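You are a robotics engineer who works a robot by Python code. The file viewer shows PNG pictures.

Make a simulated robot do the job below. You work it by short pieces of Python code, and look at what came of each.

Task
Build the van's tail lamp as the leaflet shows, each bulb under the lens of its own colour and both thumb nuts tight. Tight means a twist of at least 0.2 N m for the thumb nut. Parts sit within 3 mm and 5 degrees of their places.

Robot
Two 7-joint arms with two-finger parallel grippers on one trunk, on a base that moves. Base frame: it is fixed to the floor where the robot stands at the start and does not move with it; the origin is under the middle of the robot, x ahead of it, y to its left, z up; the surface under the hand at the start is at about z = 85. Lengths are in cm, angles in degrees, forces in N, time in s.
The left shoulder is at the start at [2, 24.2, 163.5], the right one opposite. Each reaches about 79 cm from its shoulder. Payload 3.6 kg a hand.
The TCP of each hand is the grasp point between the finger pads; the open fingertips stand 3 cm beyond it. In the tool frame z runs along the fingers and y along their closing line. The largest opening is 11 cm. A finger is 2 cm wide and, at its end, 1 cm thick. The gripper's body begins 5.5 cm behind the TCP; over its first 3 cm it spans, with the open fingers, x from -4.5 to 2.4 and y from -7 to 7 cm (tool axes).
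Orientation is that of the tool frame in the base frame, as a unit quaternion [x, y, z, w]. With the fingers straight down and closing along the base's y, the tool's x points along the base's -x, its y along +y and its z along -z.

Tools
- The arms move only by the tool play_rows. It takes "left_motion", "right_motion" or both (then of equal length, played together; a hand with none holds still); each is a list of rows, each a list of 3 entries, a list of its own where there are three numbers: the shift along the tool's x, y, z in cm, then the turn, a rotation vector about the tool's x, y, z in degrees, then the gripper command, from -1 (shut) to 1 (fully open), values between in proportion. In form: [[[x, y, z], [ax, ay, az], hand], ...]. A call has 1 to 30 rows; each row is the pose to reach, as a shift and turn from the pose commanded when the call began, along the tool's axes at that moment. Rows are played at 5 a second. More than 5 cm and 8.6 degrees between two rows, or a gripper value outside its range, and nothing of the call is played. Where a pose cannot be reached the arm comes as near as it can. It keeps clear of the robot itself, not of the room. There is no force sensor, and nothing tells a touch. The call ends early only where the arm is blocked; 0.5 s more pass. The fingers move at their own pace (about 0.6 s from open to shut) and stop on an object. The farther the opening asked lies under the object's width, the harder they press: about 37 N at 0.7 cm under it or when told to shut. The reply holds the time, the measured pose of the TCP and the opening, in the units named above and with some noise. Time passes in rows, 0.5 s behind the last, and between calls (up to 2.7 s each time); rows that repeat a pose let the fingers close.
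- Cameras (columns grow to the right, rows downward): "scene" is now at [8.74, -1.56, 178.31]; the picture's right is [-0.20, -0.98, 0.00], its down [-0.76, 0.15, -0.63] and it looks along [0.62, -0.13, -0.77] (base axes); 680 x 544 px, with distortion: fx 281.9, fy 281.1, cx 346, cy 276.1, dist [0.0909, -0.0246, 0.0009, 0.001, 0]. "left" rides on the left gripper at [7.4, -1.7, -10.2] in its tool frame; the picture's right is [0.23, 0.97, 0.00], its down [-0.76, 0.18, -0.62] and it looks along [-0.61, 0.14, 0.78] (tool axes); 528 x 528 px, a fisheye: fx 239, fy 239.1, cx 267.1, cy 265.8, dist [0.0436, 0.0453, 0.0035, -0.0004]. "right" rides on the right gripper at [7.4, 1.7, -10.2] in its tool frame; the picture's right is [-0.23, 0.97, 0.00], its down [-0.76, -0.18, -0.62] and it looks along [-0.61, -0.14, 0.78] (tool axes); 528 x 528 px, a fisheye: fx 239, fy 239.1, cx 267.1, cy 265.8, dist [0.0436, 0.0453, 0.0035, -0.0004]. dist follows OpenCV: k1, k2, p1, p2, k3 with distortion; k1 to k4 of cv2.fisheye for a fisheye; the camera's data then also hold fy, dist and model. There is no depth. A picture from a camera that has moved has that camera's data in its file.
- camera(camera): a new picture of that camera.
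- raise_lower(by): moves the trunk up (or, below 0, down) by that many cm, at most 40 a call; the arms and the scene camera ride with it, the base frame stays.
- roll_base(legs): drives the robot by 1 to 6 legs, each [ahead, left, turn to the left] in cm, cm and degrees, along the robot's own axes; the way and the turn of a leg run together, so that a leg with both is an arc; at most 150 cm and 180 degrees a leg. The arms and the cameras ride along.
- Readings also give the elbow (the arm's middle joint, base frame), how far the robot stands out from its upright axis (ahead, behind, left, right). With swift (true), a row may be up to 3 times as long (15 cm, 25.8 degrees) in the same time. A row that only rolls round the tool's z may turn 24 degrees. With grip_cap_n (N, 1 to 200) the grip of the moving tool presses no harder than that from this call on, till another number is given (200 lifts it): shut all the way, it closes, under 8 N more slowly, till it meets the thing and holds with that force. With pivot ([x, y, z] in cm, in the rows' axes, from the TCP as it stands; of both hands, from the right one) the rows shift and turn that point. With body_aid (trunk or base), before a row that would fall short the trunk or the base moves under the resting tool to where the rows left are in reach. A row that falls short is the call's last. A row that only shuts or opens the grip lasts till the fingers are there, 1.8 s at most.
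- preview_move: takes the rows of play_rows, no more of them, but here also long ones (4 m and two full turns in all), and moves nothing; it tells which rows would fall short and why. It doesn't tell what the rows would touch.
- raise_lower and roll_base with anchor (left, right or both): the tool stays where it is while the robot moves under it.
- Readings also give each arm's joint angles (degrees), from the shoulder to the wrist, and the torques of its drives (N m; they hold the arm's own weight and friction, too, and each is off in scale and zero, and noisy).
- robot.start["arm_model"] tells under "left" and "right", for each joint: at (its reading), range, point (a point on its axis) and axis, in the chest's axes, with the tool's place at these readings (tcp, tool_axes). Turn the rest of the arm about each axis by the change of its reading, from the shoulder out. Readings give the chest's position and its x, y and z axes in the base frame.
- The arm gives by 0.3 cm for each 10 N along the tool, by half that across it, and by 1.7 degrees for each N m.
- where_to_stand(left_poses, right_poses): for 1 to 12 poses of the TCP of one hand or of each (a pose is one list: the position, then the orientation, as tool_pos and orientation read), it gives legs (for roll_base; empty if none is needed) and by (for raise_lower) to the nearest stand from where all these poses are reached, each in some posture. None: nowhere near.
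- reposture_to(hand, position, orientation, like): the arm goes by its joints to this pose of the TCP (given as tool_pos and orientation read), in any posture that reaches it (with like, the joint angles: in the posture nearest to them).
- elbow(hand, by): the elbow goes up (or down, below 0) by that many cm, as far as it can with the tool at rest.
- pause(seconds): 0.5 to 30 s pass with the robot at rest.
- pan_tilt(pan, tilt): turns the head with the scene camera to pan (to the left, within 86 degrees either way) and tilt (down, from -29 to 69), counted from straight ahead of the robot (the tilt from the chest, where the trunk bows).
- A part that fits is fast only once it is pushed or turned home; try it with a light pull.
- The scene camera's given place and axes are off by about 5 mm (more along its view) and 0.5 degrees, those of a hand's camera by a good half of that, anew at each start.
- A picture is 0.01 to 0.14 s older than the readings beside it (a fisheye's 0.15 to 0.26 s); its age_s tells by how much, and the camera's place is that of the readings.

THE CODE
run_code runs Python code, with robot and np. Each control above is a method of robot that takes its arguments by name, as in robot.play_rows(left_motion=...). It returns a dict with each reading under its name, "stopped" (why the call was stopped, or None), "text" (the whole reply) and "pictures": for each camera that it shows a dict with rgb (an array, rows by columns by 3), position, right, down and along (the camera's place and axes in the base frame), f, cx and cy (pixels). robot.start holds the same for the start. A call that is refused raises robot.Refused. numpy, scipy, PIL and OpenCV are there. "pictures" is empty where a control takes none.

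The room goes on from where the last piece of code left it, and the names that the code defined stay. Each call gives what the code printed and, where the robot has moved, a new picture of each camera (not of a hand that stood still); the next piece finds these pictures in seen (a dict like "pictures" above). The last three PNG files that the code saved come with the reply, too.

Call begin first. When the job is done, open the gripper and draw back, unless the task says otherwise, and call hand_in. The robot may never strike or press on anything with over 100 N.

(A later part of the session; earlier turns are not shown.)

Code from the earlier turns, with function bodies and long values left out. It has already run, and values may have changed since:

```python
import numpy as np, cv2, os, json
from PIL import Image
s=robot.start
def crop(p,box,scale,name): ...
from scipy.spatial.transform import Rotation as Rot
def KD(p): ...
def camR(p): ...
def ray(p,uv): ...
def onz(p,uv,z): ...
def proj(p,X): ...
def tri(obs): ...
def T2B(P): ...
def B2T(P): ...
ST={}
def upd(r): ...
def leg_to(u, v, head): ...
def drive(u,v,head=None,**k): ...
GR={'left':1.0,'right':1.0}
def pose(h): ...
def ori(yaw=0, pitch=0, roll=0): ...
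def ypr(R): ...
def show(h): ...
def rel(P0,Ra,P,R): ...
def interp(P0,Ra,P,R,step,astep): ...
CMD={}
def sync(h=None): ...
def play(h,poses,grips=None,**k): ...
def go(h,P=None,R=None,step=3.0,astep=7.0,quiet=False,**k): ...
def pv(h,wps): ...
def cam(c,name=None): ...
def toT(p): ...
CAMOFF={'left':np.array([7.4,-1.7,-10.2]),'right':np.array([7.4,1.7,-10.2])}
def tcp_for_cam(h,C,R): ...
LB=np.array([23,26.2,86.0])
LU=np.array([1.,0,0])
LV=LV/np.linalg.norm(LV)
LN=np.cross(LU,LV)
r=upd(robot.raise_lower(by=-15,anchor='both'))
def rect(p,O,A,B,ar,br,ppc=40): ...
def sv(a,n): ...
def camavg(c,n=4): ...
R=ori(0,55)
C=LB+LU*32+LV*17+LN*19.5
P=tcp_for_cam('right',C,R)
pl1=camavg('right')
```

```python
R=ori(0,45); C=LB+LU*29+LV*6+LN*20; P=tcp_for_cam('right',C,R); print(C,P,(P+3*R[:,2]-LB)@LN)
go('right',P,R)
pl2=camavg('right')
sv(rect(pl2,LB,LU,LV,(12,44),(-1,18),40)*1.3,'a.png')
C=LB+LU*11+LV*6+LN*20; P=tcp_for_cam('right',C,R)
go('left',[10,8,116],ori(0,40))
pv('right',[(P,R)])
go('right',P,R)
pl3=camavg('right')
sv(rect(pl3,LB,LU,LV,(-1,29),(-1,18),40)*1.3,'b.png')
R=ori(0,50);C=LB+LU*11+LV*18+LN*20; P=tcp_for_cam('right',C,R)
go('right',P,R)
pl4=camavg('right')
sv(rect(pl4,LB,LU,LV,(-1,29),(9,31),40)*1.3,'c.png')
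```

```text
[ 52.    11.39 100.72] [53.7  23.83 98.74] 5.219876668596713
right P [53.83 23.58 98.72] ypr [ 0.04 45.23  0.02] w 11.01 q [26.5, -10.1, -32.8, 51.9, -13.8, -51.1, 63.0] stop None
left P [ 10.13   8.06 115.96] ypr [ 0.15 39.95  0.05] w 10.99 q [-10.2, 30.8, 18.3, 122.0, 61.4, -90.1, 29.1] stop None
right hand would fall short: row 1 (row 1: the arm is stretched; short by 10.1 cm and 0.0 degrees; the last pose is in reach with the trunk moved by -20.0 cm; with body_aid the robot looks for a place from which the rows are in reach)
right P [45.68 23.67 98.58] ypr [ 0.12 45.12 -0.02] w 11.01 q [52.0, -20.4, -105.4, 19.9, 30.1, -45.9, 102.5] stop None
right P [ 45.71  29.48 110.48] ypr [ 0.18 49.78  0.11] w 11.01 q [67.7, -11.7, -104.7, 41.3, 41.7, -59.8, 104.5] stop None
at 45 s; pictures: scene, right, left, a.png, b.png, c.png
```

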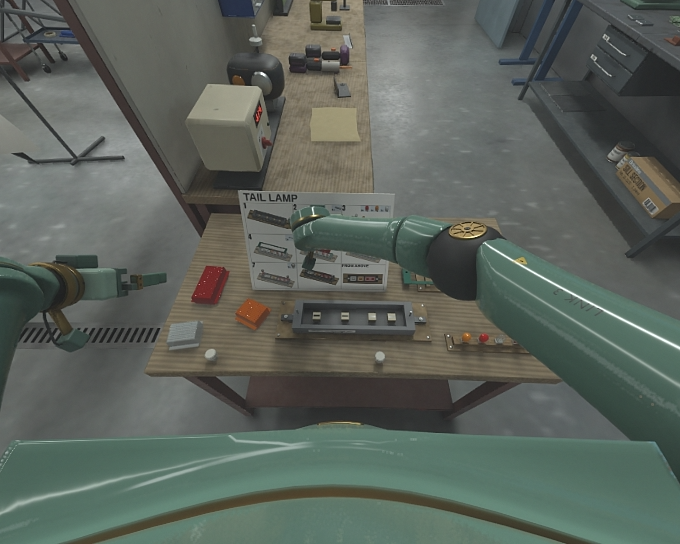

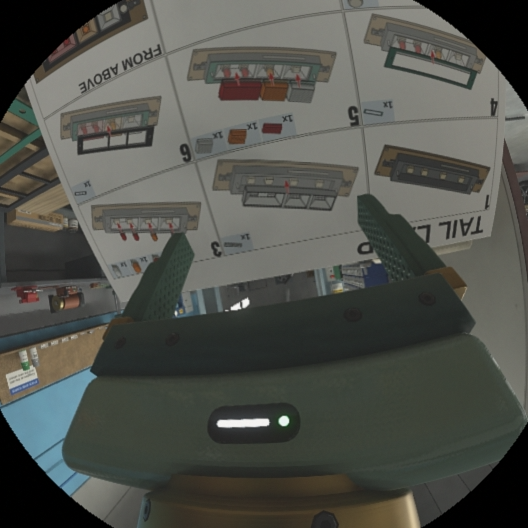

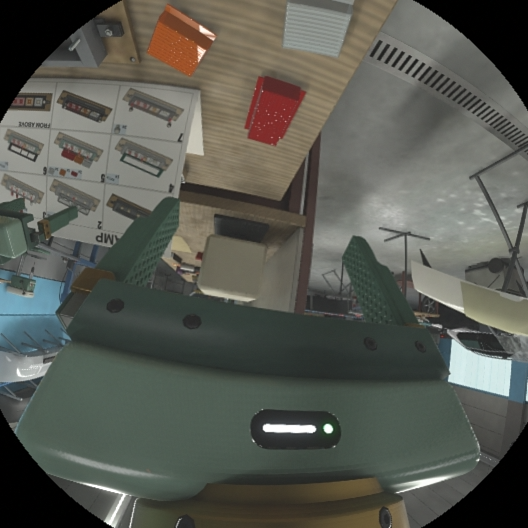

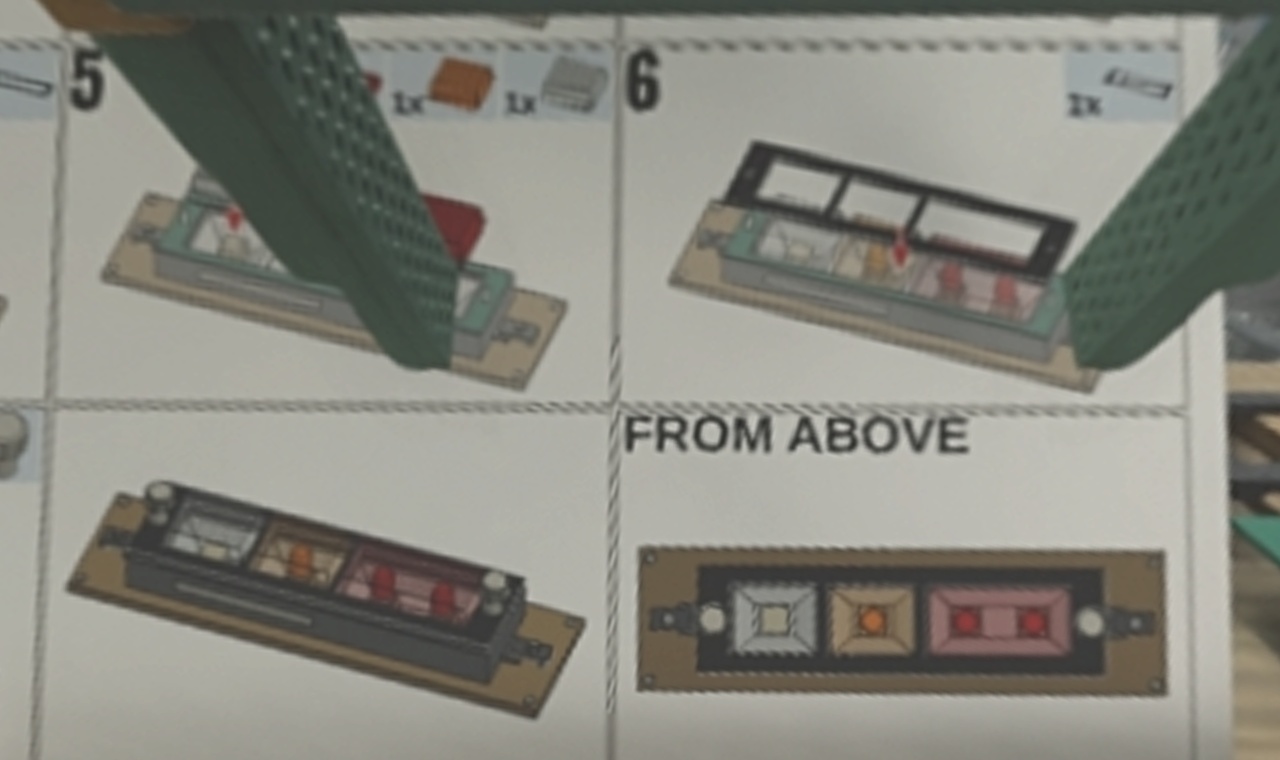

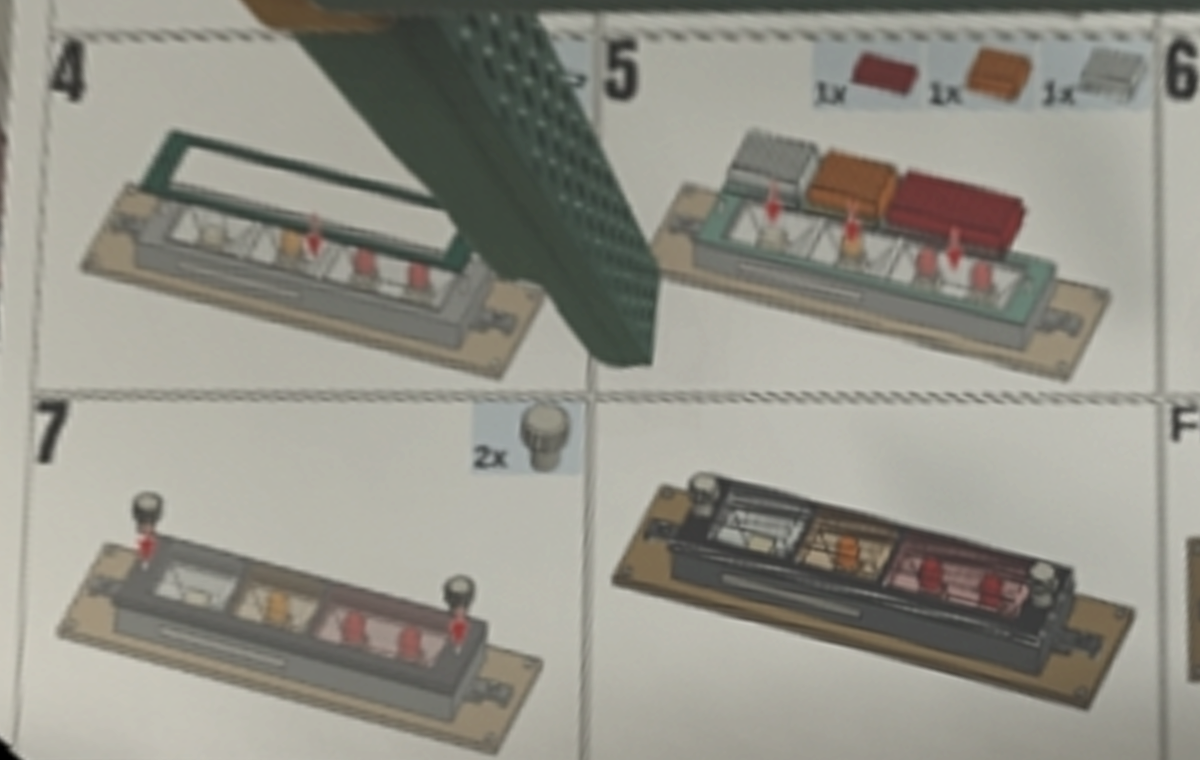

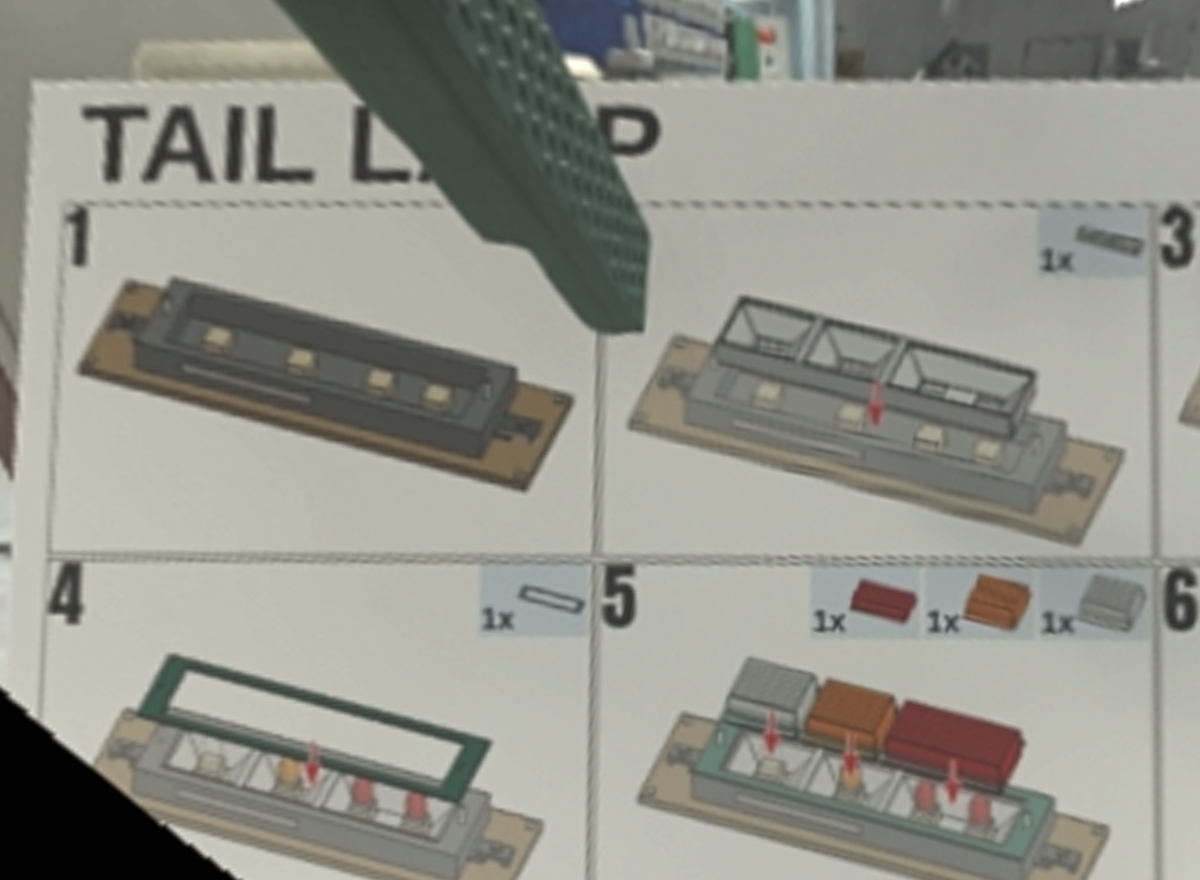

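```python
class Short(Exception): pass
def play(h,poses,grips=None,soft=False,**k):
    i=0
    while i<len(poses):
        P0,Ra=CMD[h]; ch=poses[i:i+30]
        rows=[rel(P0,Ra,P,R)+[float(GR[h] if grips is None else grips[i+j])] for j,(P,R) in enumerate(ch)]
        r=upd(robot.play_rows(**{h+'_motion':rows},**k)); GR[h]=rows[-1][2]
        CMD[h]=ch[-1]; i+=30
        extra=[l for l in r['text'].split('\n') if l.split(':')[0] not in r and not l.startswith('at ')]
        if extra: print('NOTE',extra)
        if r['stopped'] or any('reach' in l or 'short' in l or 'block' in l for l in extra):
            print('STOPPED',r['stopped']); sync(h); show(h)
            if not soft: raise Short()
            break
    return r
sync()
go('right',[60,20,112],ori(0,30))
go('right',[60,16,103],ori(0,0))
def top(p,z,ur,vr,ppc=40): return rect(p,[0,0,z],[1,0,0],[0,1,0],ur,vr,ppc)
ph1=camavg('right'); sv(top(ph1,89,(40,76),(2,24),35)*1.2,'a.png')
```

```text
right P [ 59.83  20.12 111.85] ypr [ 0.14 30.46 -0.43] w 11.01 q [73.9, 23.5, -101.7, 91.7, 63.7, -77.8, 105.8] stop None
right P [ 59.93  16.01 102.77] ypr [ 0.14  0.05 -0.25] w 11.01 q [67.0, 14.5, -100.1, 66.0, 96.7, -78.5, 79.1] stop None
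at 48 s; pictures: scene, right, a.png
```

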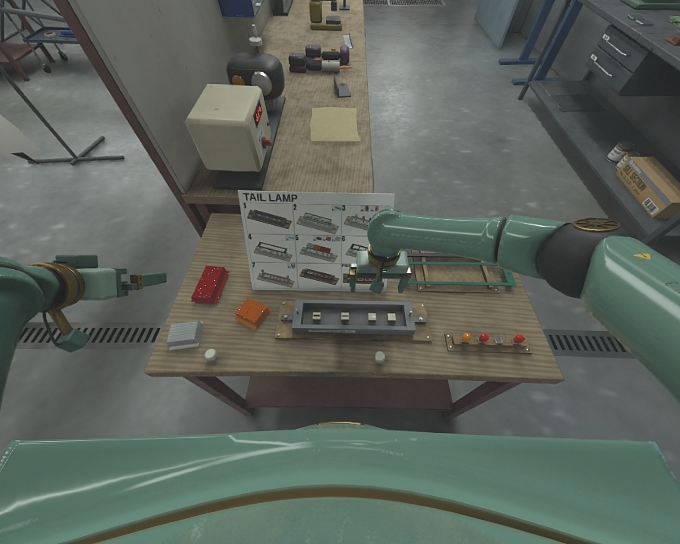

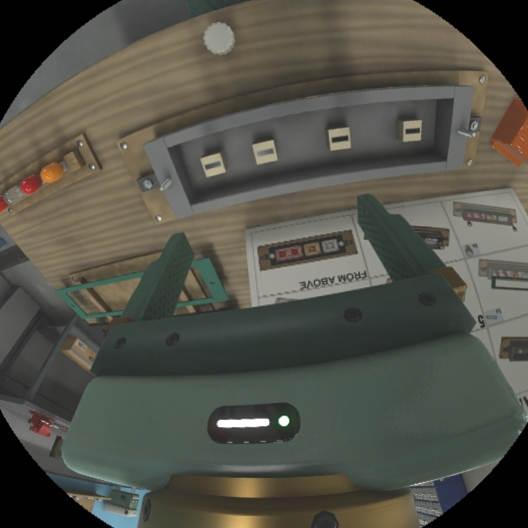

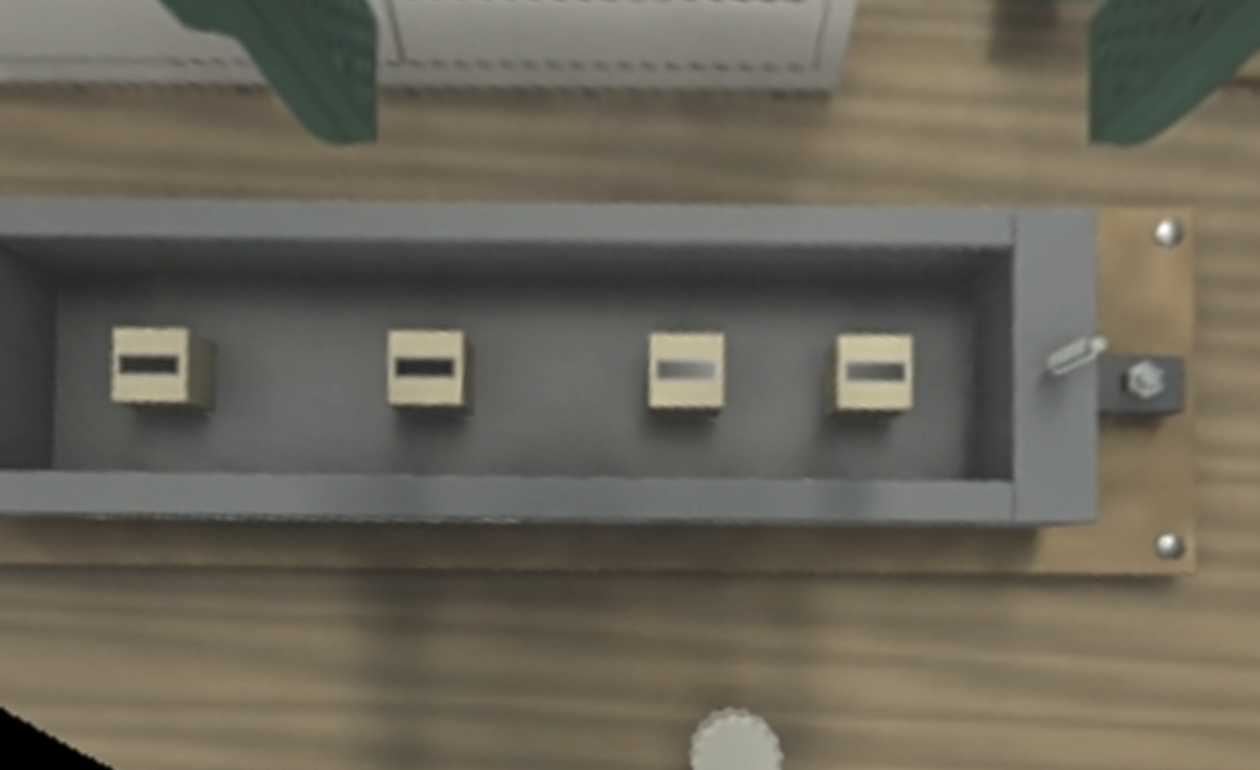

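```python
ps=[robot.camera(camera='right') for i in range(5)]
print(ps[0]['text']); print(np.array([q['pictures']['right']['position'] for q in ps]))
DS={'right':[ph1],'left':[]}
views=[([60,16,97],ori(0,0)),([68,12,99],ori(45,0)),([72,12,99],ori(90,0)),([66,14,104],ori(30,20)),([76,14,100],ori(0,0)),([74,10,100],ori(-45,0)),([62,10,100],ori(-80,0)),([52,16,100],ori(0,10))]
for P,R in views:
    try:
        go('right',P,R); robot.pause(seconds=0.5); DS['right'].append(camavg('right',3))
    except Short: pass
sv(np.vstack([np.hstack([p['rgb'] for p in (DS['right']+DS['right'])[i:i+3]]) for i in (0,3,6)]),'a.png')
```

```text
taken
[[ 73.29 -44.96 112.99]
 [ 73.29 -44.96 112.99]
 [ 73.29 -44.96 112.99]
 [ 73.29 -44.96 112.99]
 [ 73.29 -44.96 112.99]]
right P [59.88 16.08 96.91] ypr [ 0.14  0.21 -0.27] w 11.01 q [60.1, 8.6, -99.2, 51.6, 92.7, -71.9, 69.9] stop None
right P [67.94 12.   98.76] ypr [45.1   0.67  0.01] w 11.01 q [62.3, 27.8, -102.1, 76.9, 88.3, -71.1, 32.2] stop None
right P [71.98 12.09 98.74] ypr [89.83  0.11 -0.02] w 11.01 q [61.9, 32.9, -101.1, 77.9, 88.8, -70.5, -17.3] stop None
right P [ 65.99  13.97 103.86] ypr [29.74 20.06 -0.2 ] w 11.01 q [59.1, 36.7, -93.4, 93.6, 66.1, -63.2, 56.2] stop None
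right P [76.   13.96 99.85] ypr [ 0.05  0.46 -0.22] w 11.01 q [59.4, 36.6, -93.6, 75.2, 90.1, -73.6, 65.0] stop None
right P [74.2  10.05 99.76] ypr [-45.09   0.28  -0.16] w 11.01 q [59.1, 39.2, -96.3, 86.3, 85.7, -74.6, 120.7] stop None
right P [62.04 10.18 99.84] ypr [-79.93   0.1   -0.35] w 11.01 q [58.6, 22.5, -95.7, 80.3, 85.0, -81.0, 168.1] stop None
right P [51.92 15.95 99.91] ypr [-0.01 10.24  0.04] w 11.01 q [60.6, 2.1, -98.0, 57.3, 78.4, -73.9, 86.9] stop None
at 67 s; pictures: scene, right, a.png
```

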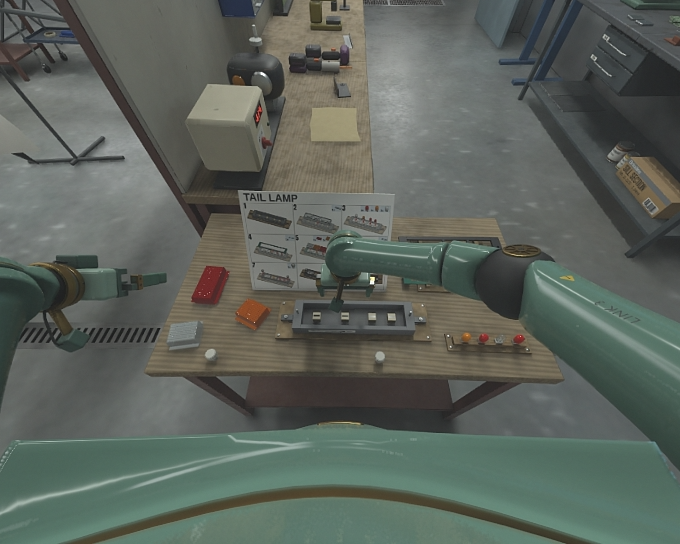

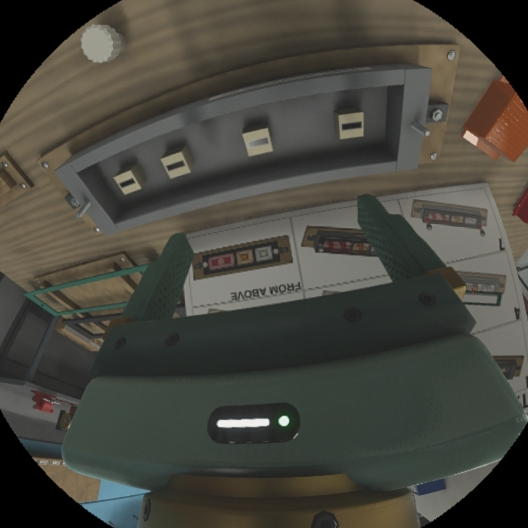

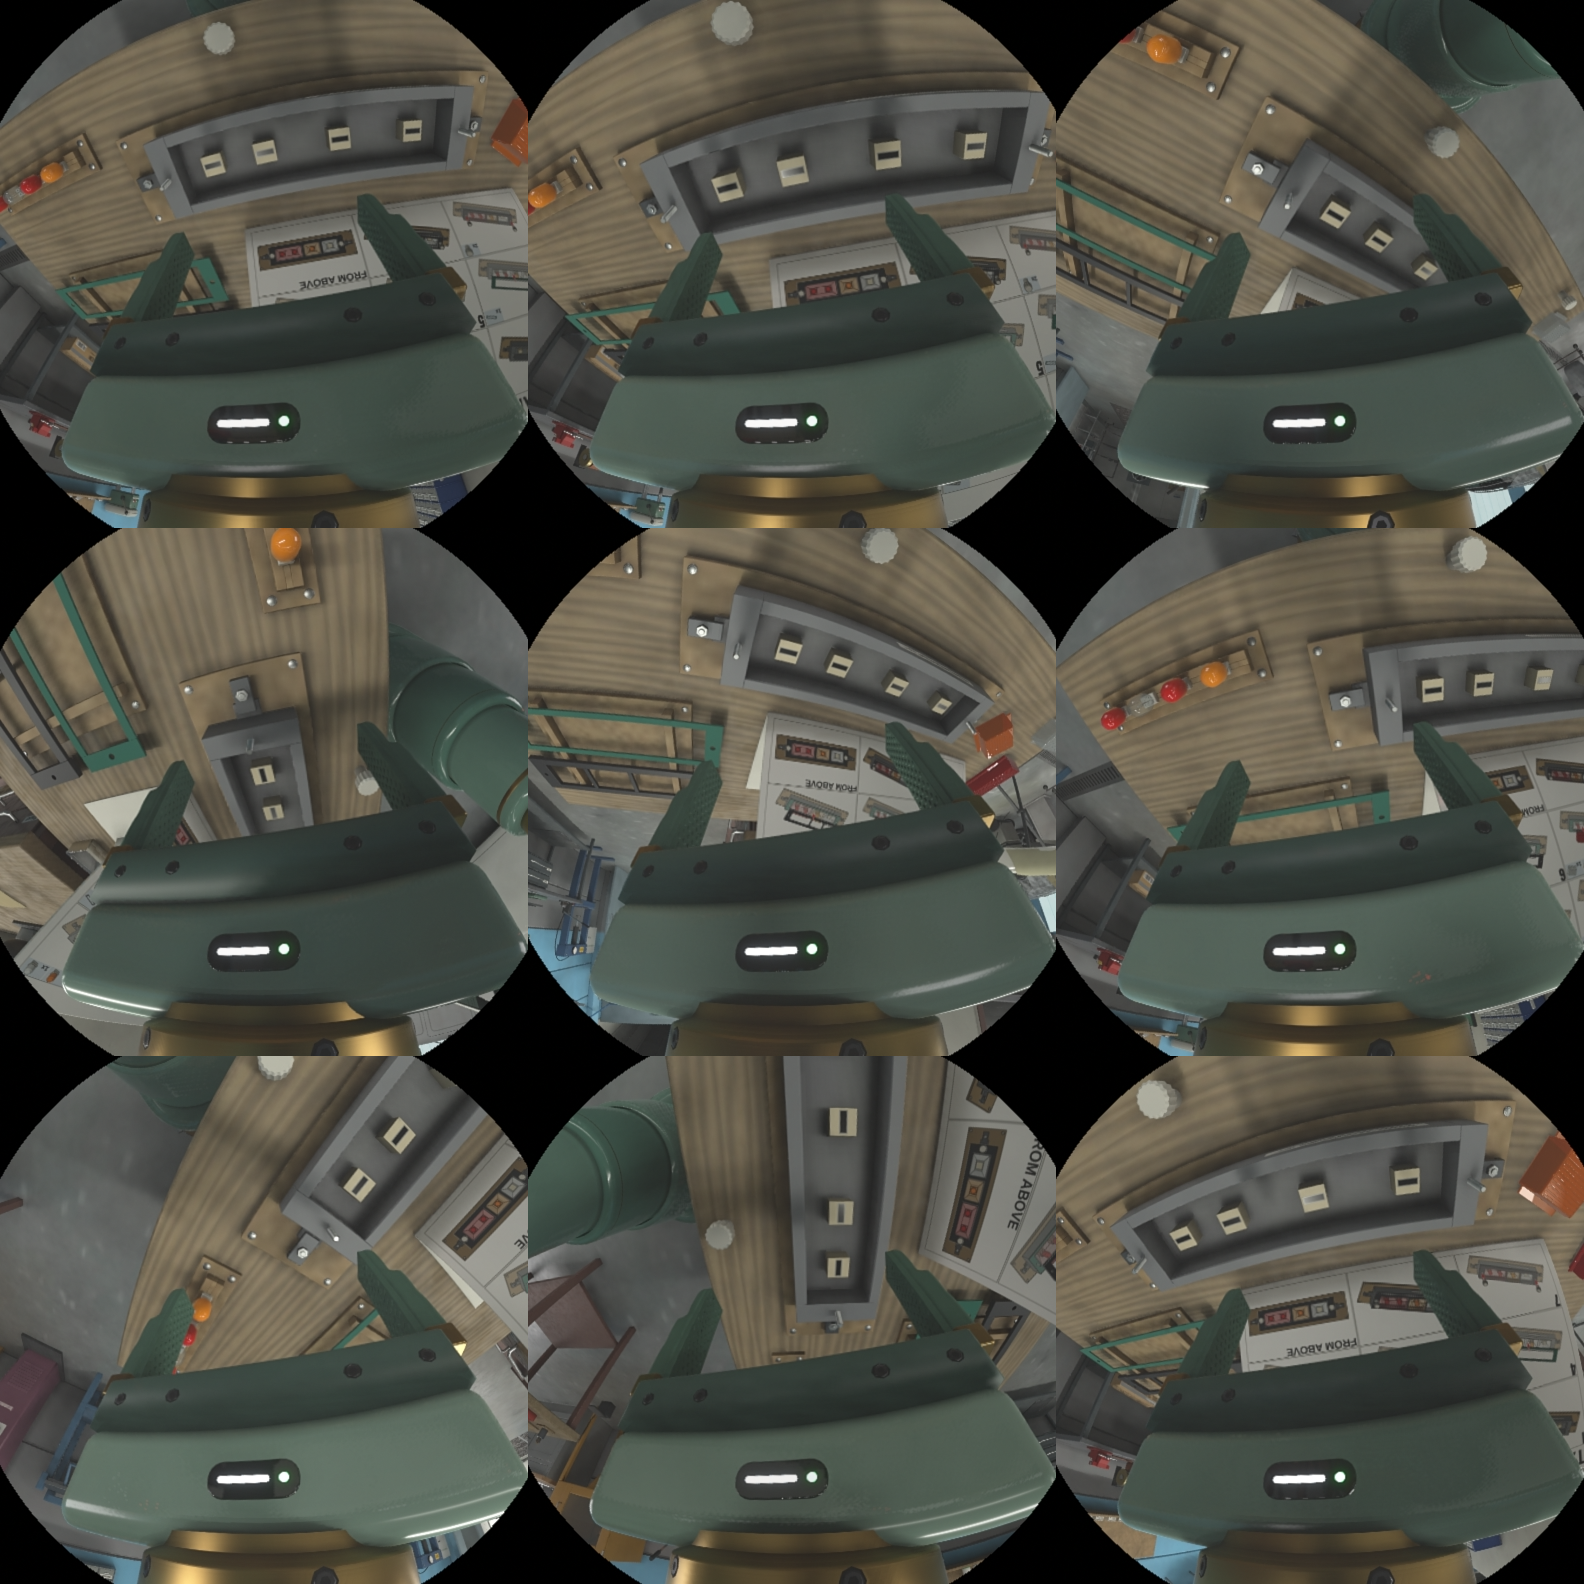

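```python
from scipy.optimize import least_squares
CAL={'left':np.zeros(6),'right':np.zeros(6)}
def fix(p,d):
    q=dict(p); Rc=camR(p); q['position']=p['position']+Rc@d[:3]
    Rn=Rc@Rot.from_rotvec(np.radians(d[3:])).as_matrix()
    q['right'],q['down'],q['along']=Rn.T; return q
def gripmask(h):
    m=np.zeros((528,528),np.uint8); cv2.circle(m,(267,266),290,1,-1); m[:3]=0;m[:,:3]=0;m[:,-3:]=0
    if h=='right': poly=[(0,345),(100,318),(135,272),(160,252),(172,228),(190,230),(198,255),(188,315),(380,285),(355,235),(353,192),(378,190),(410,212),(445,260),(470,275),(480,325),(528,335),(528,528),(0,528)]
    else: poly=[(0,330),(55,305),(75,265),(105,250),(130,215),(165,192),(185,198),(182,235),(150,285),(362,312),(338,255),(350,232),(368,235),(400,275),(420,318),(445,335),(455,380),(528,400),(528,528),(0,528)]
    cv2.fillPoly(m,[np.array(poly,np.int32)],0); return m
GM={h:gripmask(h) for h in('left','right')}
def patch(p,X,A,B,ha,hb,ppc=40):
    a=np.arange(-round(ha*ppc),round(ha*ppc)+1)/ppc; b=-np.arange(-round(hb*ppc),round(hb*ppc)+1)/ppc
    W=np.array(X,float)+a[None,:,None]*np.array(A,float)+b[:,None,None]*np.array(B,float)
    m=proj(p,W).astype(np.float32)
    return cv2.remap(p['rgb'].astype(np.float32),m[...,0],m[...,1],cv2.INTER_CUBIC),m
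def visible(h,m):
    x=np.round(m[...,0]).astype(int);y=np.round(m[...,1]).astype(int)
    if x.min()<0 or y.min()<0 or x.max()>527 or y.max()>527: return False
    return GM[h][y,x].all()
def subpk(c):
    j,i=np.unravel_index(np.argmax(c),c.shape); v=c[j,i]
    if not(0<i<c.shape[1]-1 and 0<j<c.shape[0]-1): return None
    dx=(c[j,i-1]-c[j,i+1])/(2*(c[j,i-1]-2*v+c[j,i+1])); dy=(c[j-1,i]-c[j+1,i])/(2*(c[j-1,i]-2*v+c[j+1,i]))
    return i+dx-(c.shape[1]-1)/2, j+dy-(c.shape[0]-1)/2, v
EX,EY,EZ=np.eye(3)
def socket_obs(h,p,X,half=1.08,srch=0.9):
    ppc=40
    im,m=patch(p,X,EX,EY,half+.25+srch,half+.25+srch,ppc)
    _,m0=patch(p,X,EX,EY,half+.3,half+.3,10)
    if not visible(h,m0): return None
    g=im.mean(2); mid=g[g.shape[0]//2-60:g.shape[0]//2+60,g.shape[1]//2-60:g.shape[1]//2+60]
    hi=np.percentile(mid,85); g=np.clip((g/hi-0.72)/0.28,0,1).astype(np.float32)
    a=np.arange(-round((half+.25)*ppc),round((half+.25)*ppc)+1)/ppc
    T=((abs(a)[None]<half)&(abs(a)[:,None]<half)).astype(np.float32); T[(abs(a)[None]<0.82)&(abs(a)[:,None]<0.27)]=0
    T=cv2.GaussianBlur(T,(0,0),2.5)
    pk=subpk(cv2.matchTemplate(g,T,cv2.TM_CCOEFF_NORMED))
    if pk is None or pk[2]<0.7: return None
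    return proj(p,np.array(X)+[pk[0]/ppc,-pk[1]/ppc,0])
D=DS['right']
SK=[tri([(D[0],a),(D[8],b)])[0] for a,b in [((412,131),(351,125)),((339,139),(257,141)),((264,152),(176,164)),((213,164),(128,181))]]
print(np.array(SK))
def ba(h,D,obs,X0,prior=(0.3,0.4),percam=(0.03,0.08)):
    n=len(X0); nv=len(D)
    def f(x):
        d=x[:6]; X=x[6:6+3*n].reshape(n,3); e=x[6+3*n:].reshape(nv,6); out=[]
        for v in range(nv):
            o=[(k,uv) for (vv,k,uv) in obs if vv==v]
            if o: out.append(((proj(fix(D[v],d+e[v]),X[[k for k,_ in o]])-np.array([uv for _,uv in o]))/0.25).ravel())
        out+= [d[:3]/prior[0],d[3:]/prior[1],e[:,:3].ravel()/percam[0],e[:,3:].ravel()/percam[1]]
        return np.concatenate(out)
    r=least_squares(f,np.r_[CAL[h],np.ravel(X0),np.zeros(6*nv)],loss='soft_l1',f_scale=2)
    cov=np.linalg.inv(r.jac.T@r.jac)
    return r.x[:6],r.x[6:6+3*n].reshape(n,3),r.x[6+3*n:].reshape(nv,6),np.sqrt(np.mean(r.fun[:2*len(obs)]**2))*0.25,np.sqrt(np.diag(cov))[:6]
for it in range(3):
    obs=[]
    for v,p in enumerate(D):
        for k,X in enumerate(SK):
            o=socket_obs('right',fix(p,CAL['right']),X)
            if o is not None: obs.append((v,k,o))
    d,X,e,rms,sd=ba('right',D,obs,SK); CAL['right']=d; SK=list(X); print(len(obs),rms,d,sd); print(X)
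print(e)
```

```text
[[43.86 13.86 88.44]
 [51.93 13.81 88.17]
 [59.67 13.77 87.99]
 [65.09 13.62 88.19]]
28 0.0965527677603681 [-0.28  0.09  0.22 -0.67  0.32  0.22] [0.08 0.12 0.12 0.22 0.19 0.13]
[[44.   14.43 88.3 ]
 [52.12 14.37 88.26]
 [59.87 14.29 88.25]
 [65.44 14.23 88.26]]
28 0.09573874812653538 [-0.28  0.08  0.21 -0.68  0.33  0.22] [0.08 0.12 0.12 0.22 0.19 0.13]
[[44.   14.44 88.29]
 [52.12 14.37 88.26]
 [59.87 14.29 88.26]
 [65.44 14.23 88.27]]
28 0.09573016531369369 [-0.28  0.08  0.21 -0.68  0.33  0.22] [0.08 0.12 0.12 0.22 0.19 0.13]
[[44.   14.44 88.3 ]
 [52.12 14.37 88.26]
 [59.87 14.29 88.26]
 [65.44 14.23 88.27]]
[[ 0.02  0.1   0.   -0.31  0.05  0.04]
 [-0.02 -0.02  0.02  0.03 -0.03 -0.05]
 [ 0.01 -0.02 -0.    0.05  0.02 -0.01]
 [ 0.   -0.02 -0.    0.07  0.   -0.  ]
 [-0.    0.02  0.01 -0.06 -0.03  0.03]
 [ 0.04  0.02 -0.01 -0.04  0.11  0.1 ]
 [-0.02 -0.01 -0.    0.03 -0.03 -0.04]
 [-0.01 -0.01  0.    0.02 -0.02 -0.02]
 [-0.01 -0.01 -0.01  0.04 -0.05 -0.03]]
at 67 s; pictures: none, as the robot has not moved
```

```python
def snap(h,wait=0.5):
    if wait: upd(robot.pause(seconds=wait))
    p=camavg(h,2); p['h']=h; p['tool']=pose(h); p['w']=ST[h+'_gripper_width']; return p
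def F(p): return fix(p,CAL[p['h']])
DS['right']=DS['right'][1:]
for p in DS['right']: p['h']='right'
views=[([60,22,102],ori(0,35)),([60,14,101],ori(0,5,25)),([62,14,101],ori(0,5,-25)),([62,6,102],ori(0,-15)),([64,14,104],ori(90,30)),([70,14,100],ori(135,0))]
for P,R in views:
    try:
        go('right',P,R); DS['right'].append(snap('right'))
    except Short: pass
go('right',[80,14,102],ori(60,0)); DS['right'].append(snap('right'))
go('right',[88,13,96],ori(0,0)); pb1=snap('right')
sv(top(F(pb1),88,(74,104),(0,16),40)*1.2,'a.png')
```

```text
right P [ 59.99  22.03 101.84] ypr [-0.06 35.2  -0.17] w 11.01 q [62.0, 16.4, -103.2, 72.3, 44.7, -62.9, 103.6] stop None
right P [ 60.05  13.99 100.87] ypr [ 0.16  5.23 24.97] w 11.01 q [62.2, 1.6, -102.7, 57.0, 88.0, -102.6, 100.1] stop None
right P [ 62.13  14.04 100.82] ypr [  0.09   5.19 -25.24] w 11.01 q [52.2, 30.6, -84.2, 76.8, 91.5, -55.8, 54.9] stop None
right P [ 62.04   5.92 101.98] ypr [  0.06 -14.63  -0.38] w 11.01 q [61.9, 22.7, -97.9, 80.7, 105.4, -88.9, 86.5] stop None
right P [ 64.01  14.1  103.87] ypr [90.5  30.09  0.51] w 11.01 q [51.9, 34.6, -78.6, 78.1, 103.9, -62.5, -40.6] stop None
right P [70.01 13.99 99.9 ] ypr [135.27  -0.06   0.22] w 11.01 q [57.1, 29.5, -89.3, 74.3, 87.5, -79.7, -62.7] stop None
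right P [ 80.05  13.92 101.93] ypr [59.72  0.09  0.21] w 11.01 q [57.5, 42.6, -86.9, 78.3, 91.2, -78.4, 2.0] stop None
right P [88.12 13.08 95.76] ypr [-0.11  0.23 -0.11] w 11.01 q [50.6, 43.7, -85.2, 63.4, 91.1, -66.5, 41.9] stop None
at 89 s; pictures: scene, right, a.png
```

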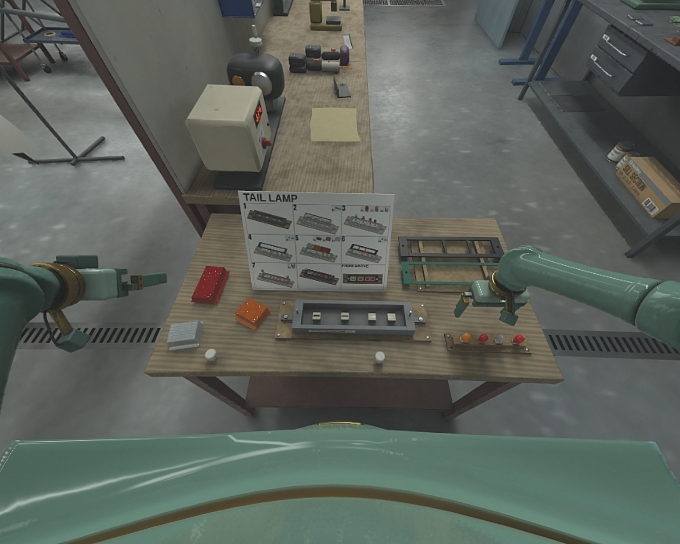

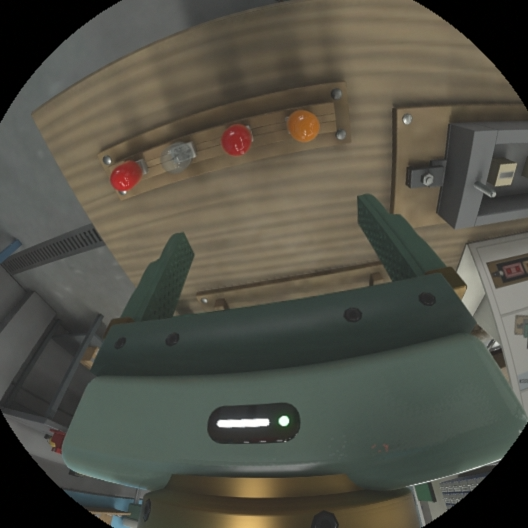

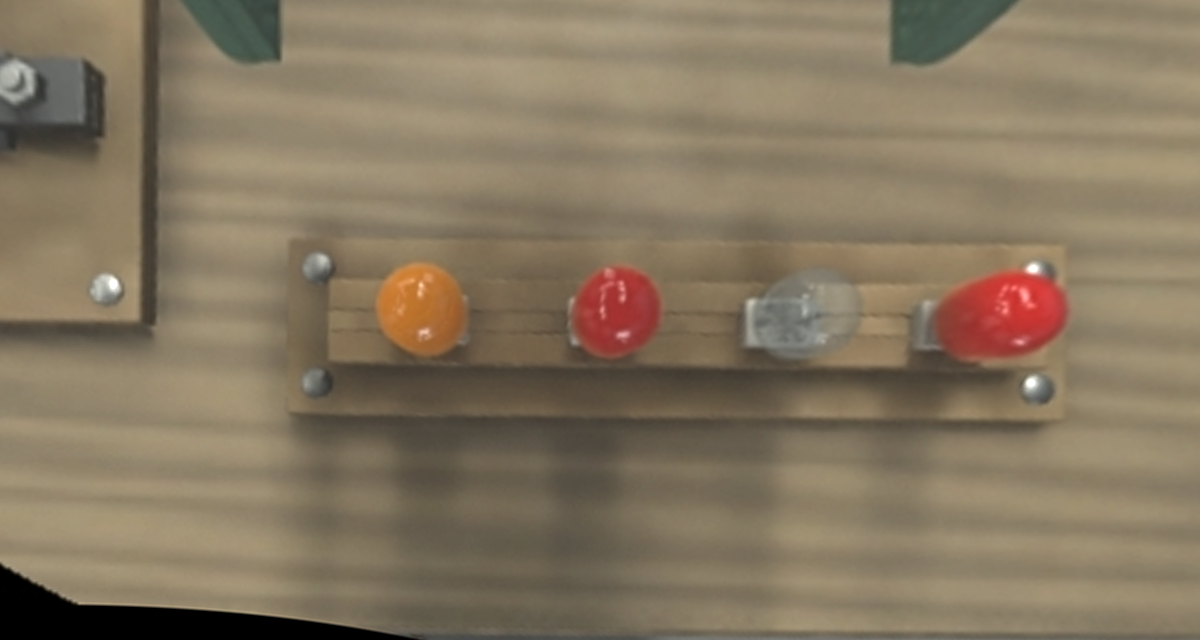

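```python
def calib(h,SK,its=2):
    D=DS[h]
    for it in range(its):
        obs=[]
        for v,p in enumerate(D):
            for k,X in enumerate(SK):
                o=socket_obs(h,fix(p,CAL[h]),X)
                if o is not None: obs.append((v,k,o))
        d,X,e,rms,sd=ba(h,D,obs,SK); CAL[h]=d; SK=list(X)
    print(len(obs),rms,d,sd); print(X); print(e); return SK
SK=calib('right',SK)
go('right',[90,8,99],ori(0,20))
go('right',[90,3,95],ori(0,45)); pb2=snap('right')
sv(rect(F(pb2),[0,8.2,0],EX,EZ,(80,101),(83,93),55)*1.2,'a.png')
go('right',[88,20,101],ori(0,20))
try: go('right',[84,33,101],ori(0,25))
except Short: pass
pf1=snap('right')
sv(top(F(pf1),88,(64,106),(20,50),28)*1.2,'b.png')
```

```text
40 0.0898372018362937 [-0.25  0.1   0.16 -0.71  0.3   0.28] [0.06 0.07 0.05 0.13 0.13 0.1 ]
[[43.9  14.49 88.29]
 [52.06 14.4  88.29]
 [59.83 14.31 88.29]
 [65.4  14.24 88.28]]
[[-0.01 -0.02  0.03  0.01 -0.01 -0.03]
 [ 0.01 -0.01 -0.    0.02  0.02 -0.  ]
 [-0.01 -0.01 -0.    0.04 -0.03 -0.  ]
 [-0.    0.02  0.02 -0.11 -0.04  0.02]
 [ 0.04  0.02 -0.01 -0.04  0.11  0.1 ]
 [-0.02 -0.02 -0.01  0.05 -0.03 -0.05]
 [-0.02 -0.02 -0.01  0.07 -0.03 -0.04]
 [ 0.    0.   -0.01  0.01 -0.01 -0.  ]
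 [ 0.    0.    0.   -0.   -0.    0.  ]
 [-0.01  0.05  0.01 -0.15 -0.03  0.01]
 [-0.02  0.01  0.   -0.04 -0.06 -0.02]
 [ 0.   -0.02  0.    0.07  0.01 -0.01]
 [ 0.   -0.01 -0.02  0.03  0.03  0.  ]
 [ 0.03 -0.01  0.    0.04  0.11  0.02]
 [-0.    0.02  0.   -0.09 -0.    0.03]]
right P [90.09  8.22 98.74] ypr [ 0.02 20.09 -0.26] w 11.01 q [41.2, 63.4, -83.8, 93.9, 55.0, -46.5, 63.9] stop None
right P [90.08  3.06 94.76] ypr [-0.18 45.09 -0.32] w 11.01 q [6.6, 61.7, -63.4, 94.6, -21.8, -35.4, 113.9] stop None
right P [ 88.1   19.96 100.89] ypr [ 0.41 20.29  0.11] w 11.01 q [57.1, 48.0, -90.2, 71.2, 74.5, -48.8, 48.7] stop None
right P [ 84.45  31.36 100.85] ypr [-0.03 24.67 -0.29] w 11.01 q [60.4, 14.9, -77.2, 12.9, 92.4, -44.3, 7.8] stop None
at 96 s; pictures: scene, right, a.png, b.png
```

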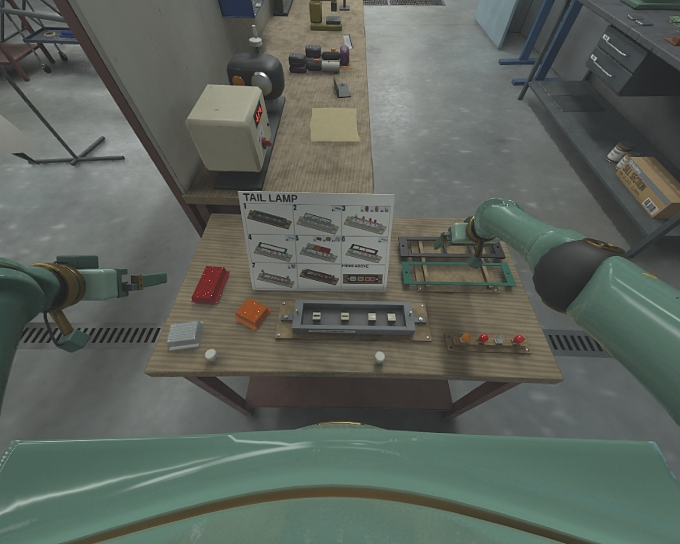

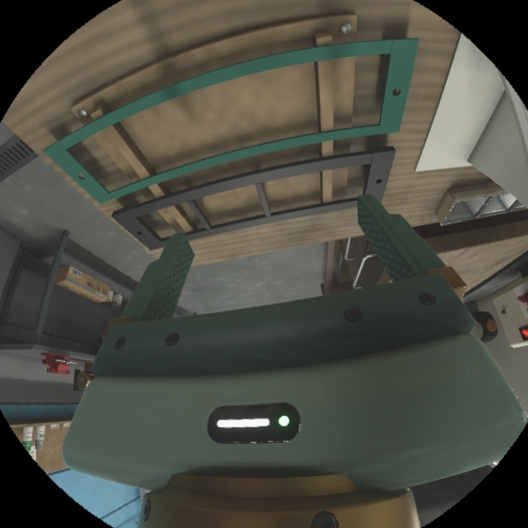

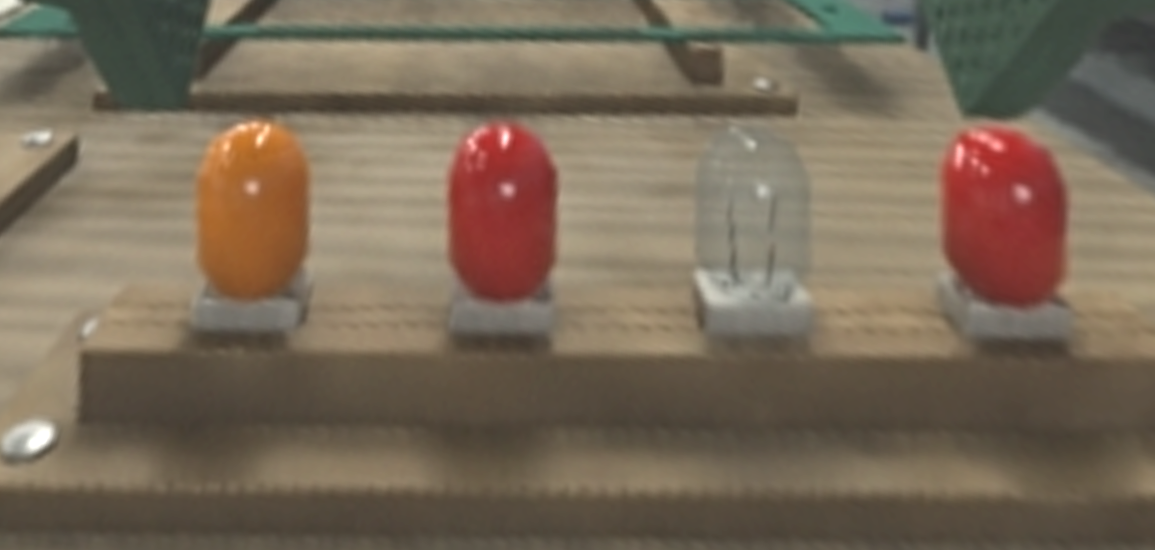

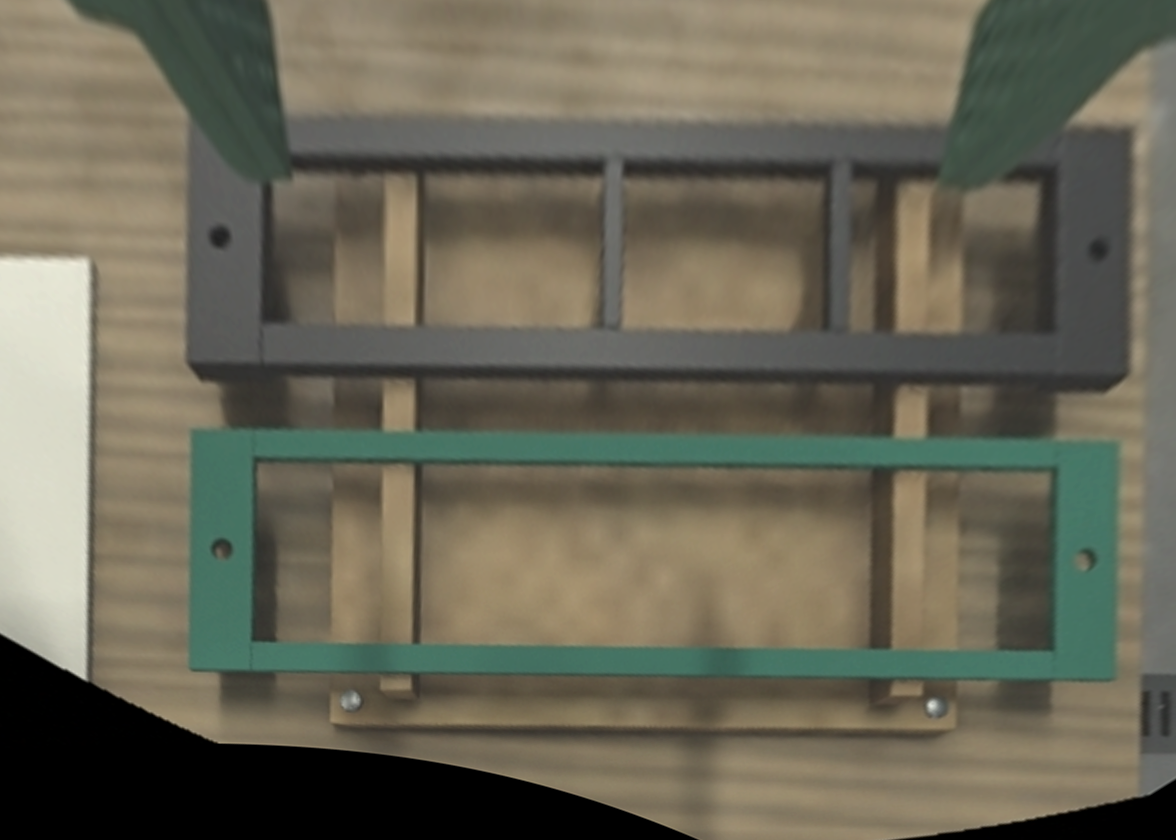

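```python
print([k for k in ST])
BASEKEYS=set(s.keys())
def play(h,poses,grips=None,soft=False,**k):
    i=0
    while i<len(poses):
        P0,Ra=CMD[h]; ch=poses[i:i+30]
        rows=[rel(P0,Ra,P,R)+[float(GR[h] if grips is None else grips[i+j])] for j,(P,R) in enumerate(ch)]
        r=upd(robot.play_rows(**{h+'_motion':rows},**k)); GR[h]=rows[-1][2]
        CMD[h]=ch[-1]; i+=30
        extra=[l for l in r['text'].split('\n') if l.split(':')[0] not in BASEKEYS and not l.startswith('at ')]
        if extra: print('NOTE',extra)
        if r['stopped'] or any('reach' in l or 'short' in l or 'block' in l for l in extra):
            print('STOPPED',r['stopped']); sync(h); show(h)
            if not soft: raise Short()
            break
    return r
sync()
go('right',[76,26,100],ori(0,30)); pf2=snap('right')
go('right',[90,22,96],ori(0,45)); pf3=snap('right')
sv(rect(F(pf3),[0,30,0],EX,EZ,(66,106),(82,96),32)*1.2,'a.png')
go('right',[88,10,104],ori(0,20))
```

```text
['stopped', 'clock', 'left_tool_pos', 'left_orientation', 'left_gripper_width', 'left_joint angles', 'left_joint torques', 'left_elbow', 'right_tool_pos', 'right_orientation', 'right_gripper_width', 'right_joint angles', 'right_joint torques', 'right_elbow', 'trunk travel left (down, up)', 'robot x, y, heading', 'stands out', 'chest position', 'chest axes', 'head pan, tilt', 'left hand out of reach, approached as far as the arm can', "left joints allow a turn about the tool's z of", "right joints allow a turn about the tool's z of", 'right hand out of reach, approached as far as the arm can']
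NOTE ["right joints allow a turn about the tool's z of: [170.0, -270.0]"]
right P [ 76.    25.85 100.04] ypr [ 0.03 29.87  0.3 ] w 11.01 q [58.7, 30.2, -94.0, 61.8, 56.4, -45.7, 68.5] stop None
NOTE ["right joints allow a turn about the tool's z of: [290.0, -340.0]"]
right P [90.03 22.05 96.07] ypr [ 0.15 44.66  0.23] w 11.01 q [40.2, 44.1, -79.1, 60.9, 13.5, -19.7, 79.0] stop None
NOTE ["right joints allow a turn about the tool's z of: [110.0, -260.0]"]
right P [ 87.91   9.88 104.09] ypr [ 0.28 19.99  0.3 ] w 11.01 q [59.4, 64.8, -98.1, 101.5, 60.9, -53.0, 71.0] stop None
at 102 s; pictures: scene, right, a.png
```

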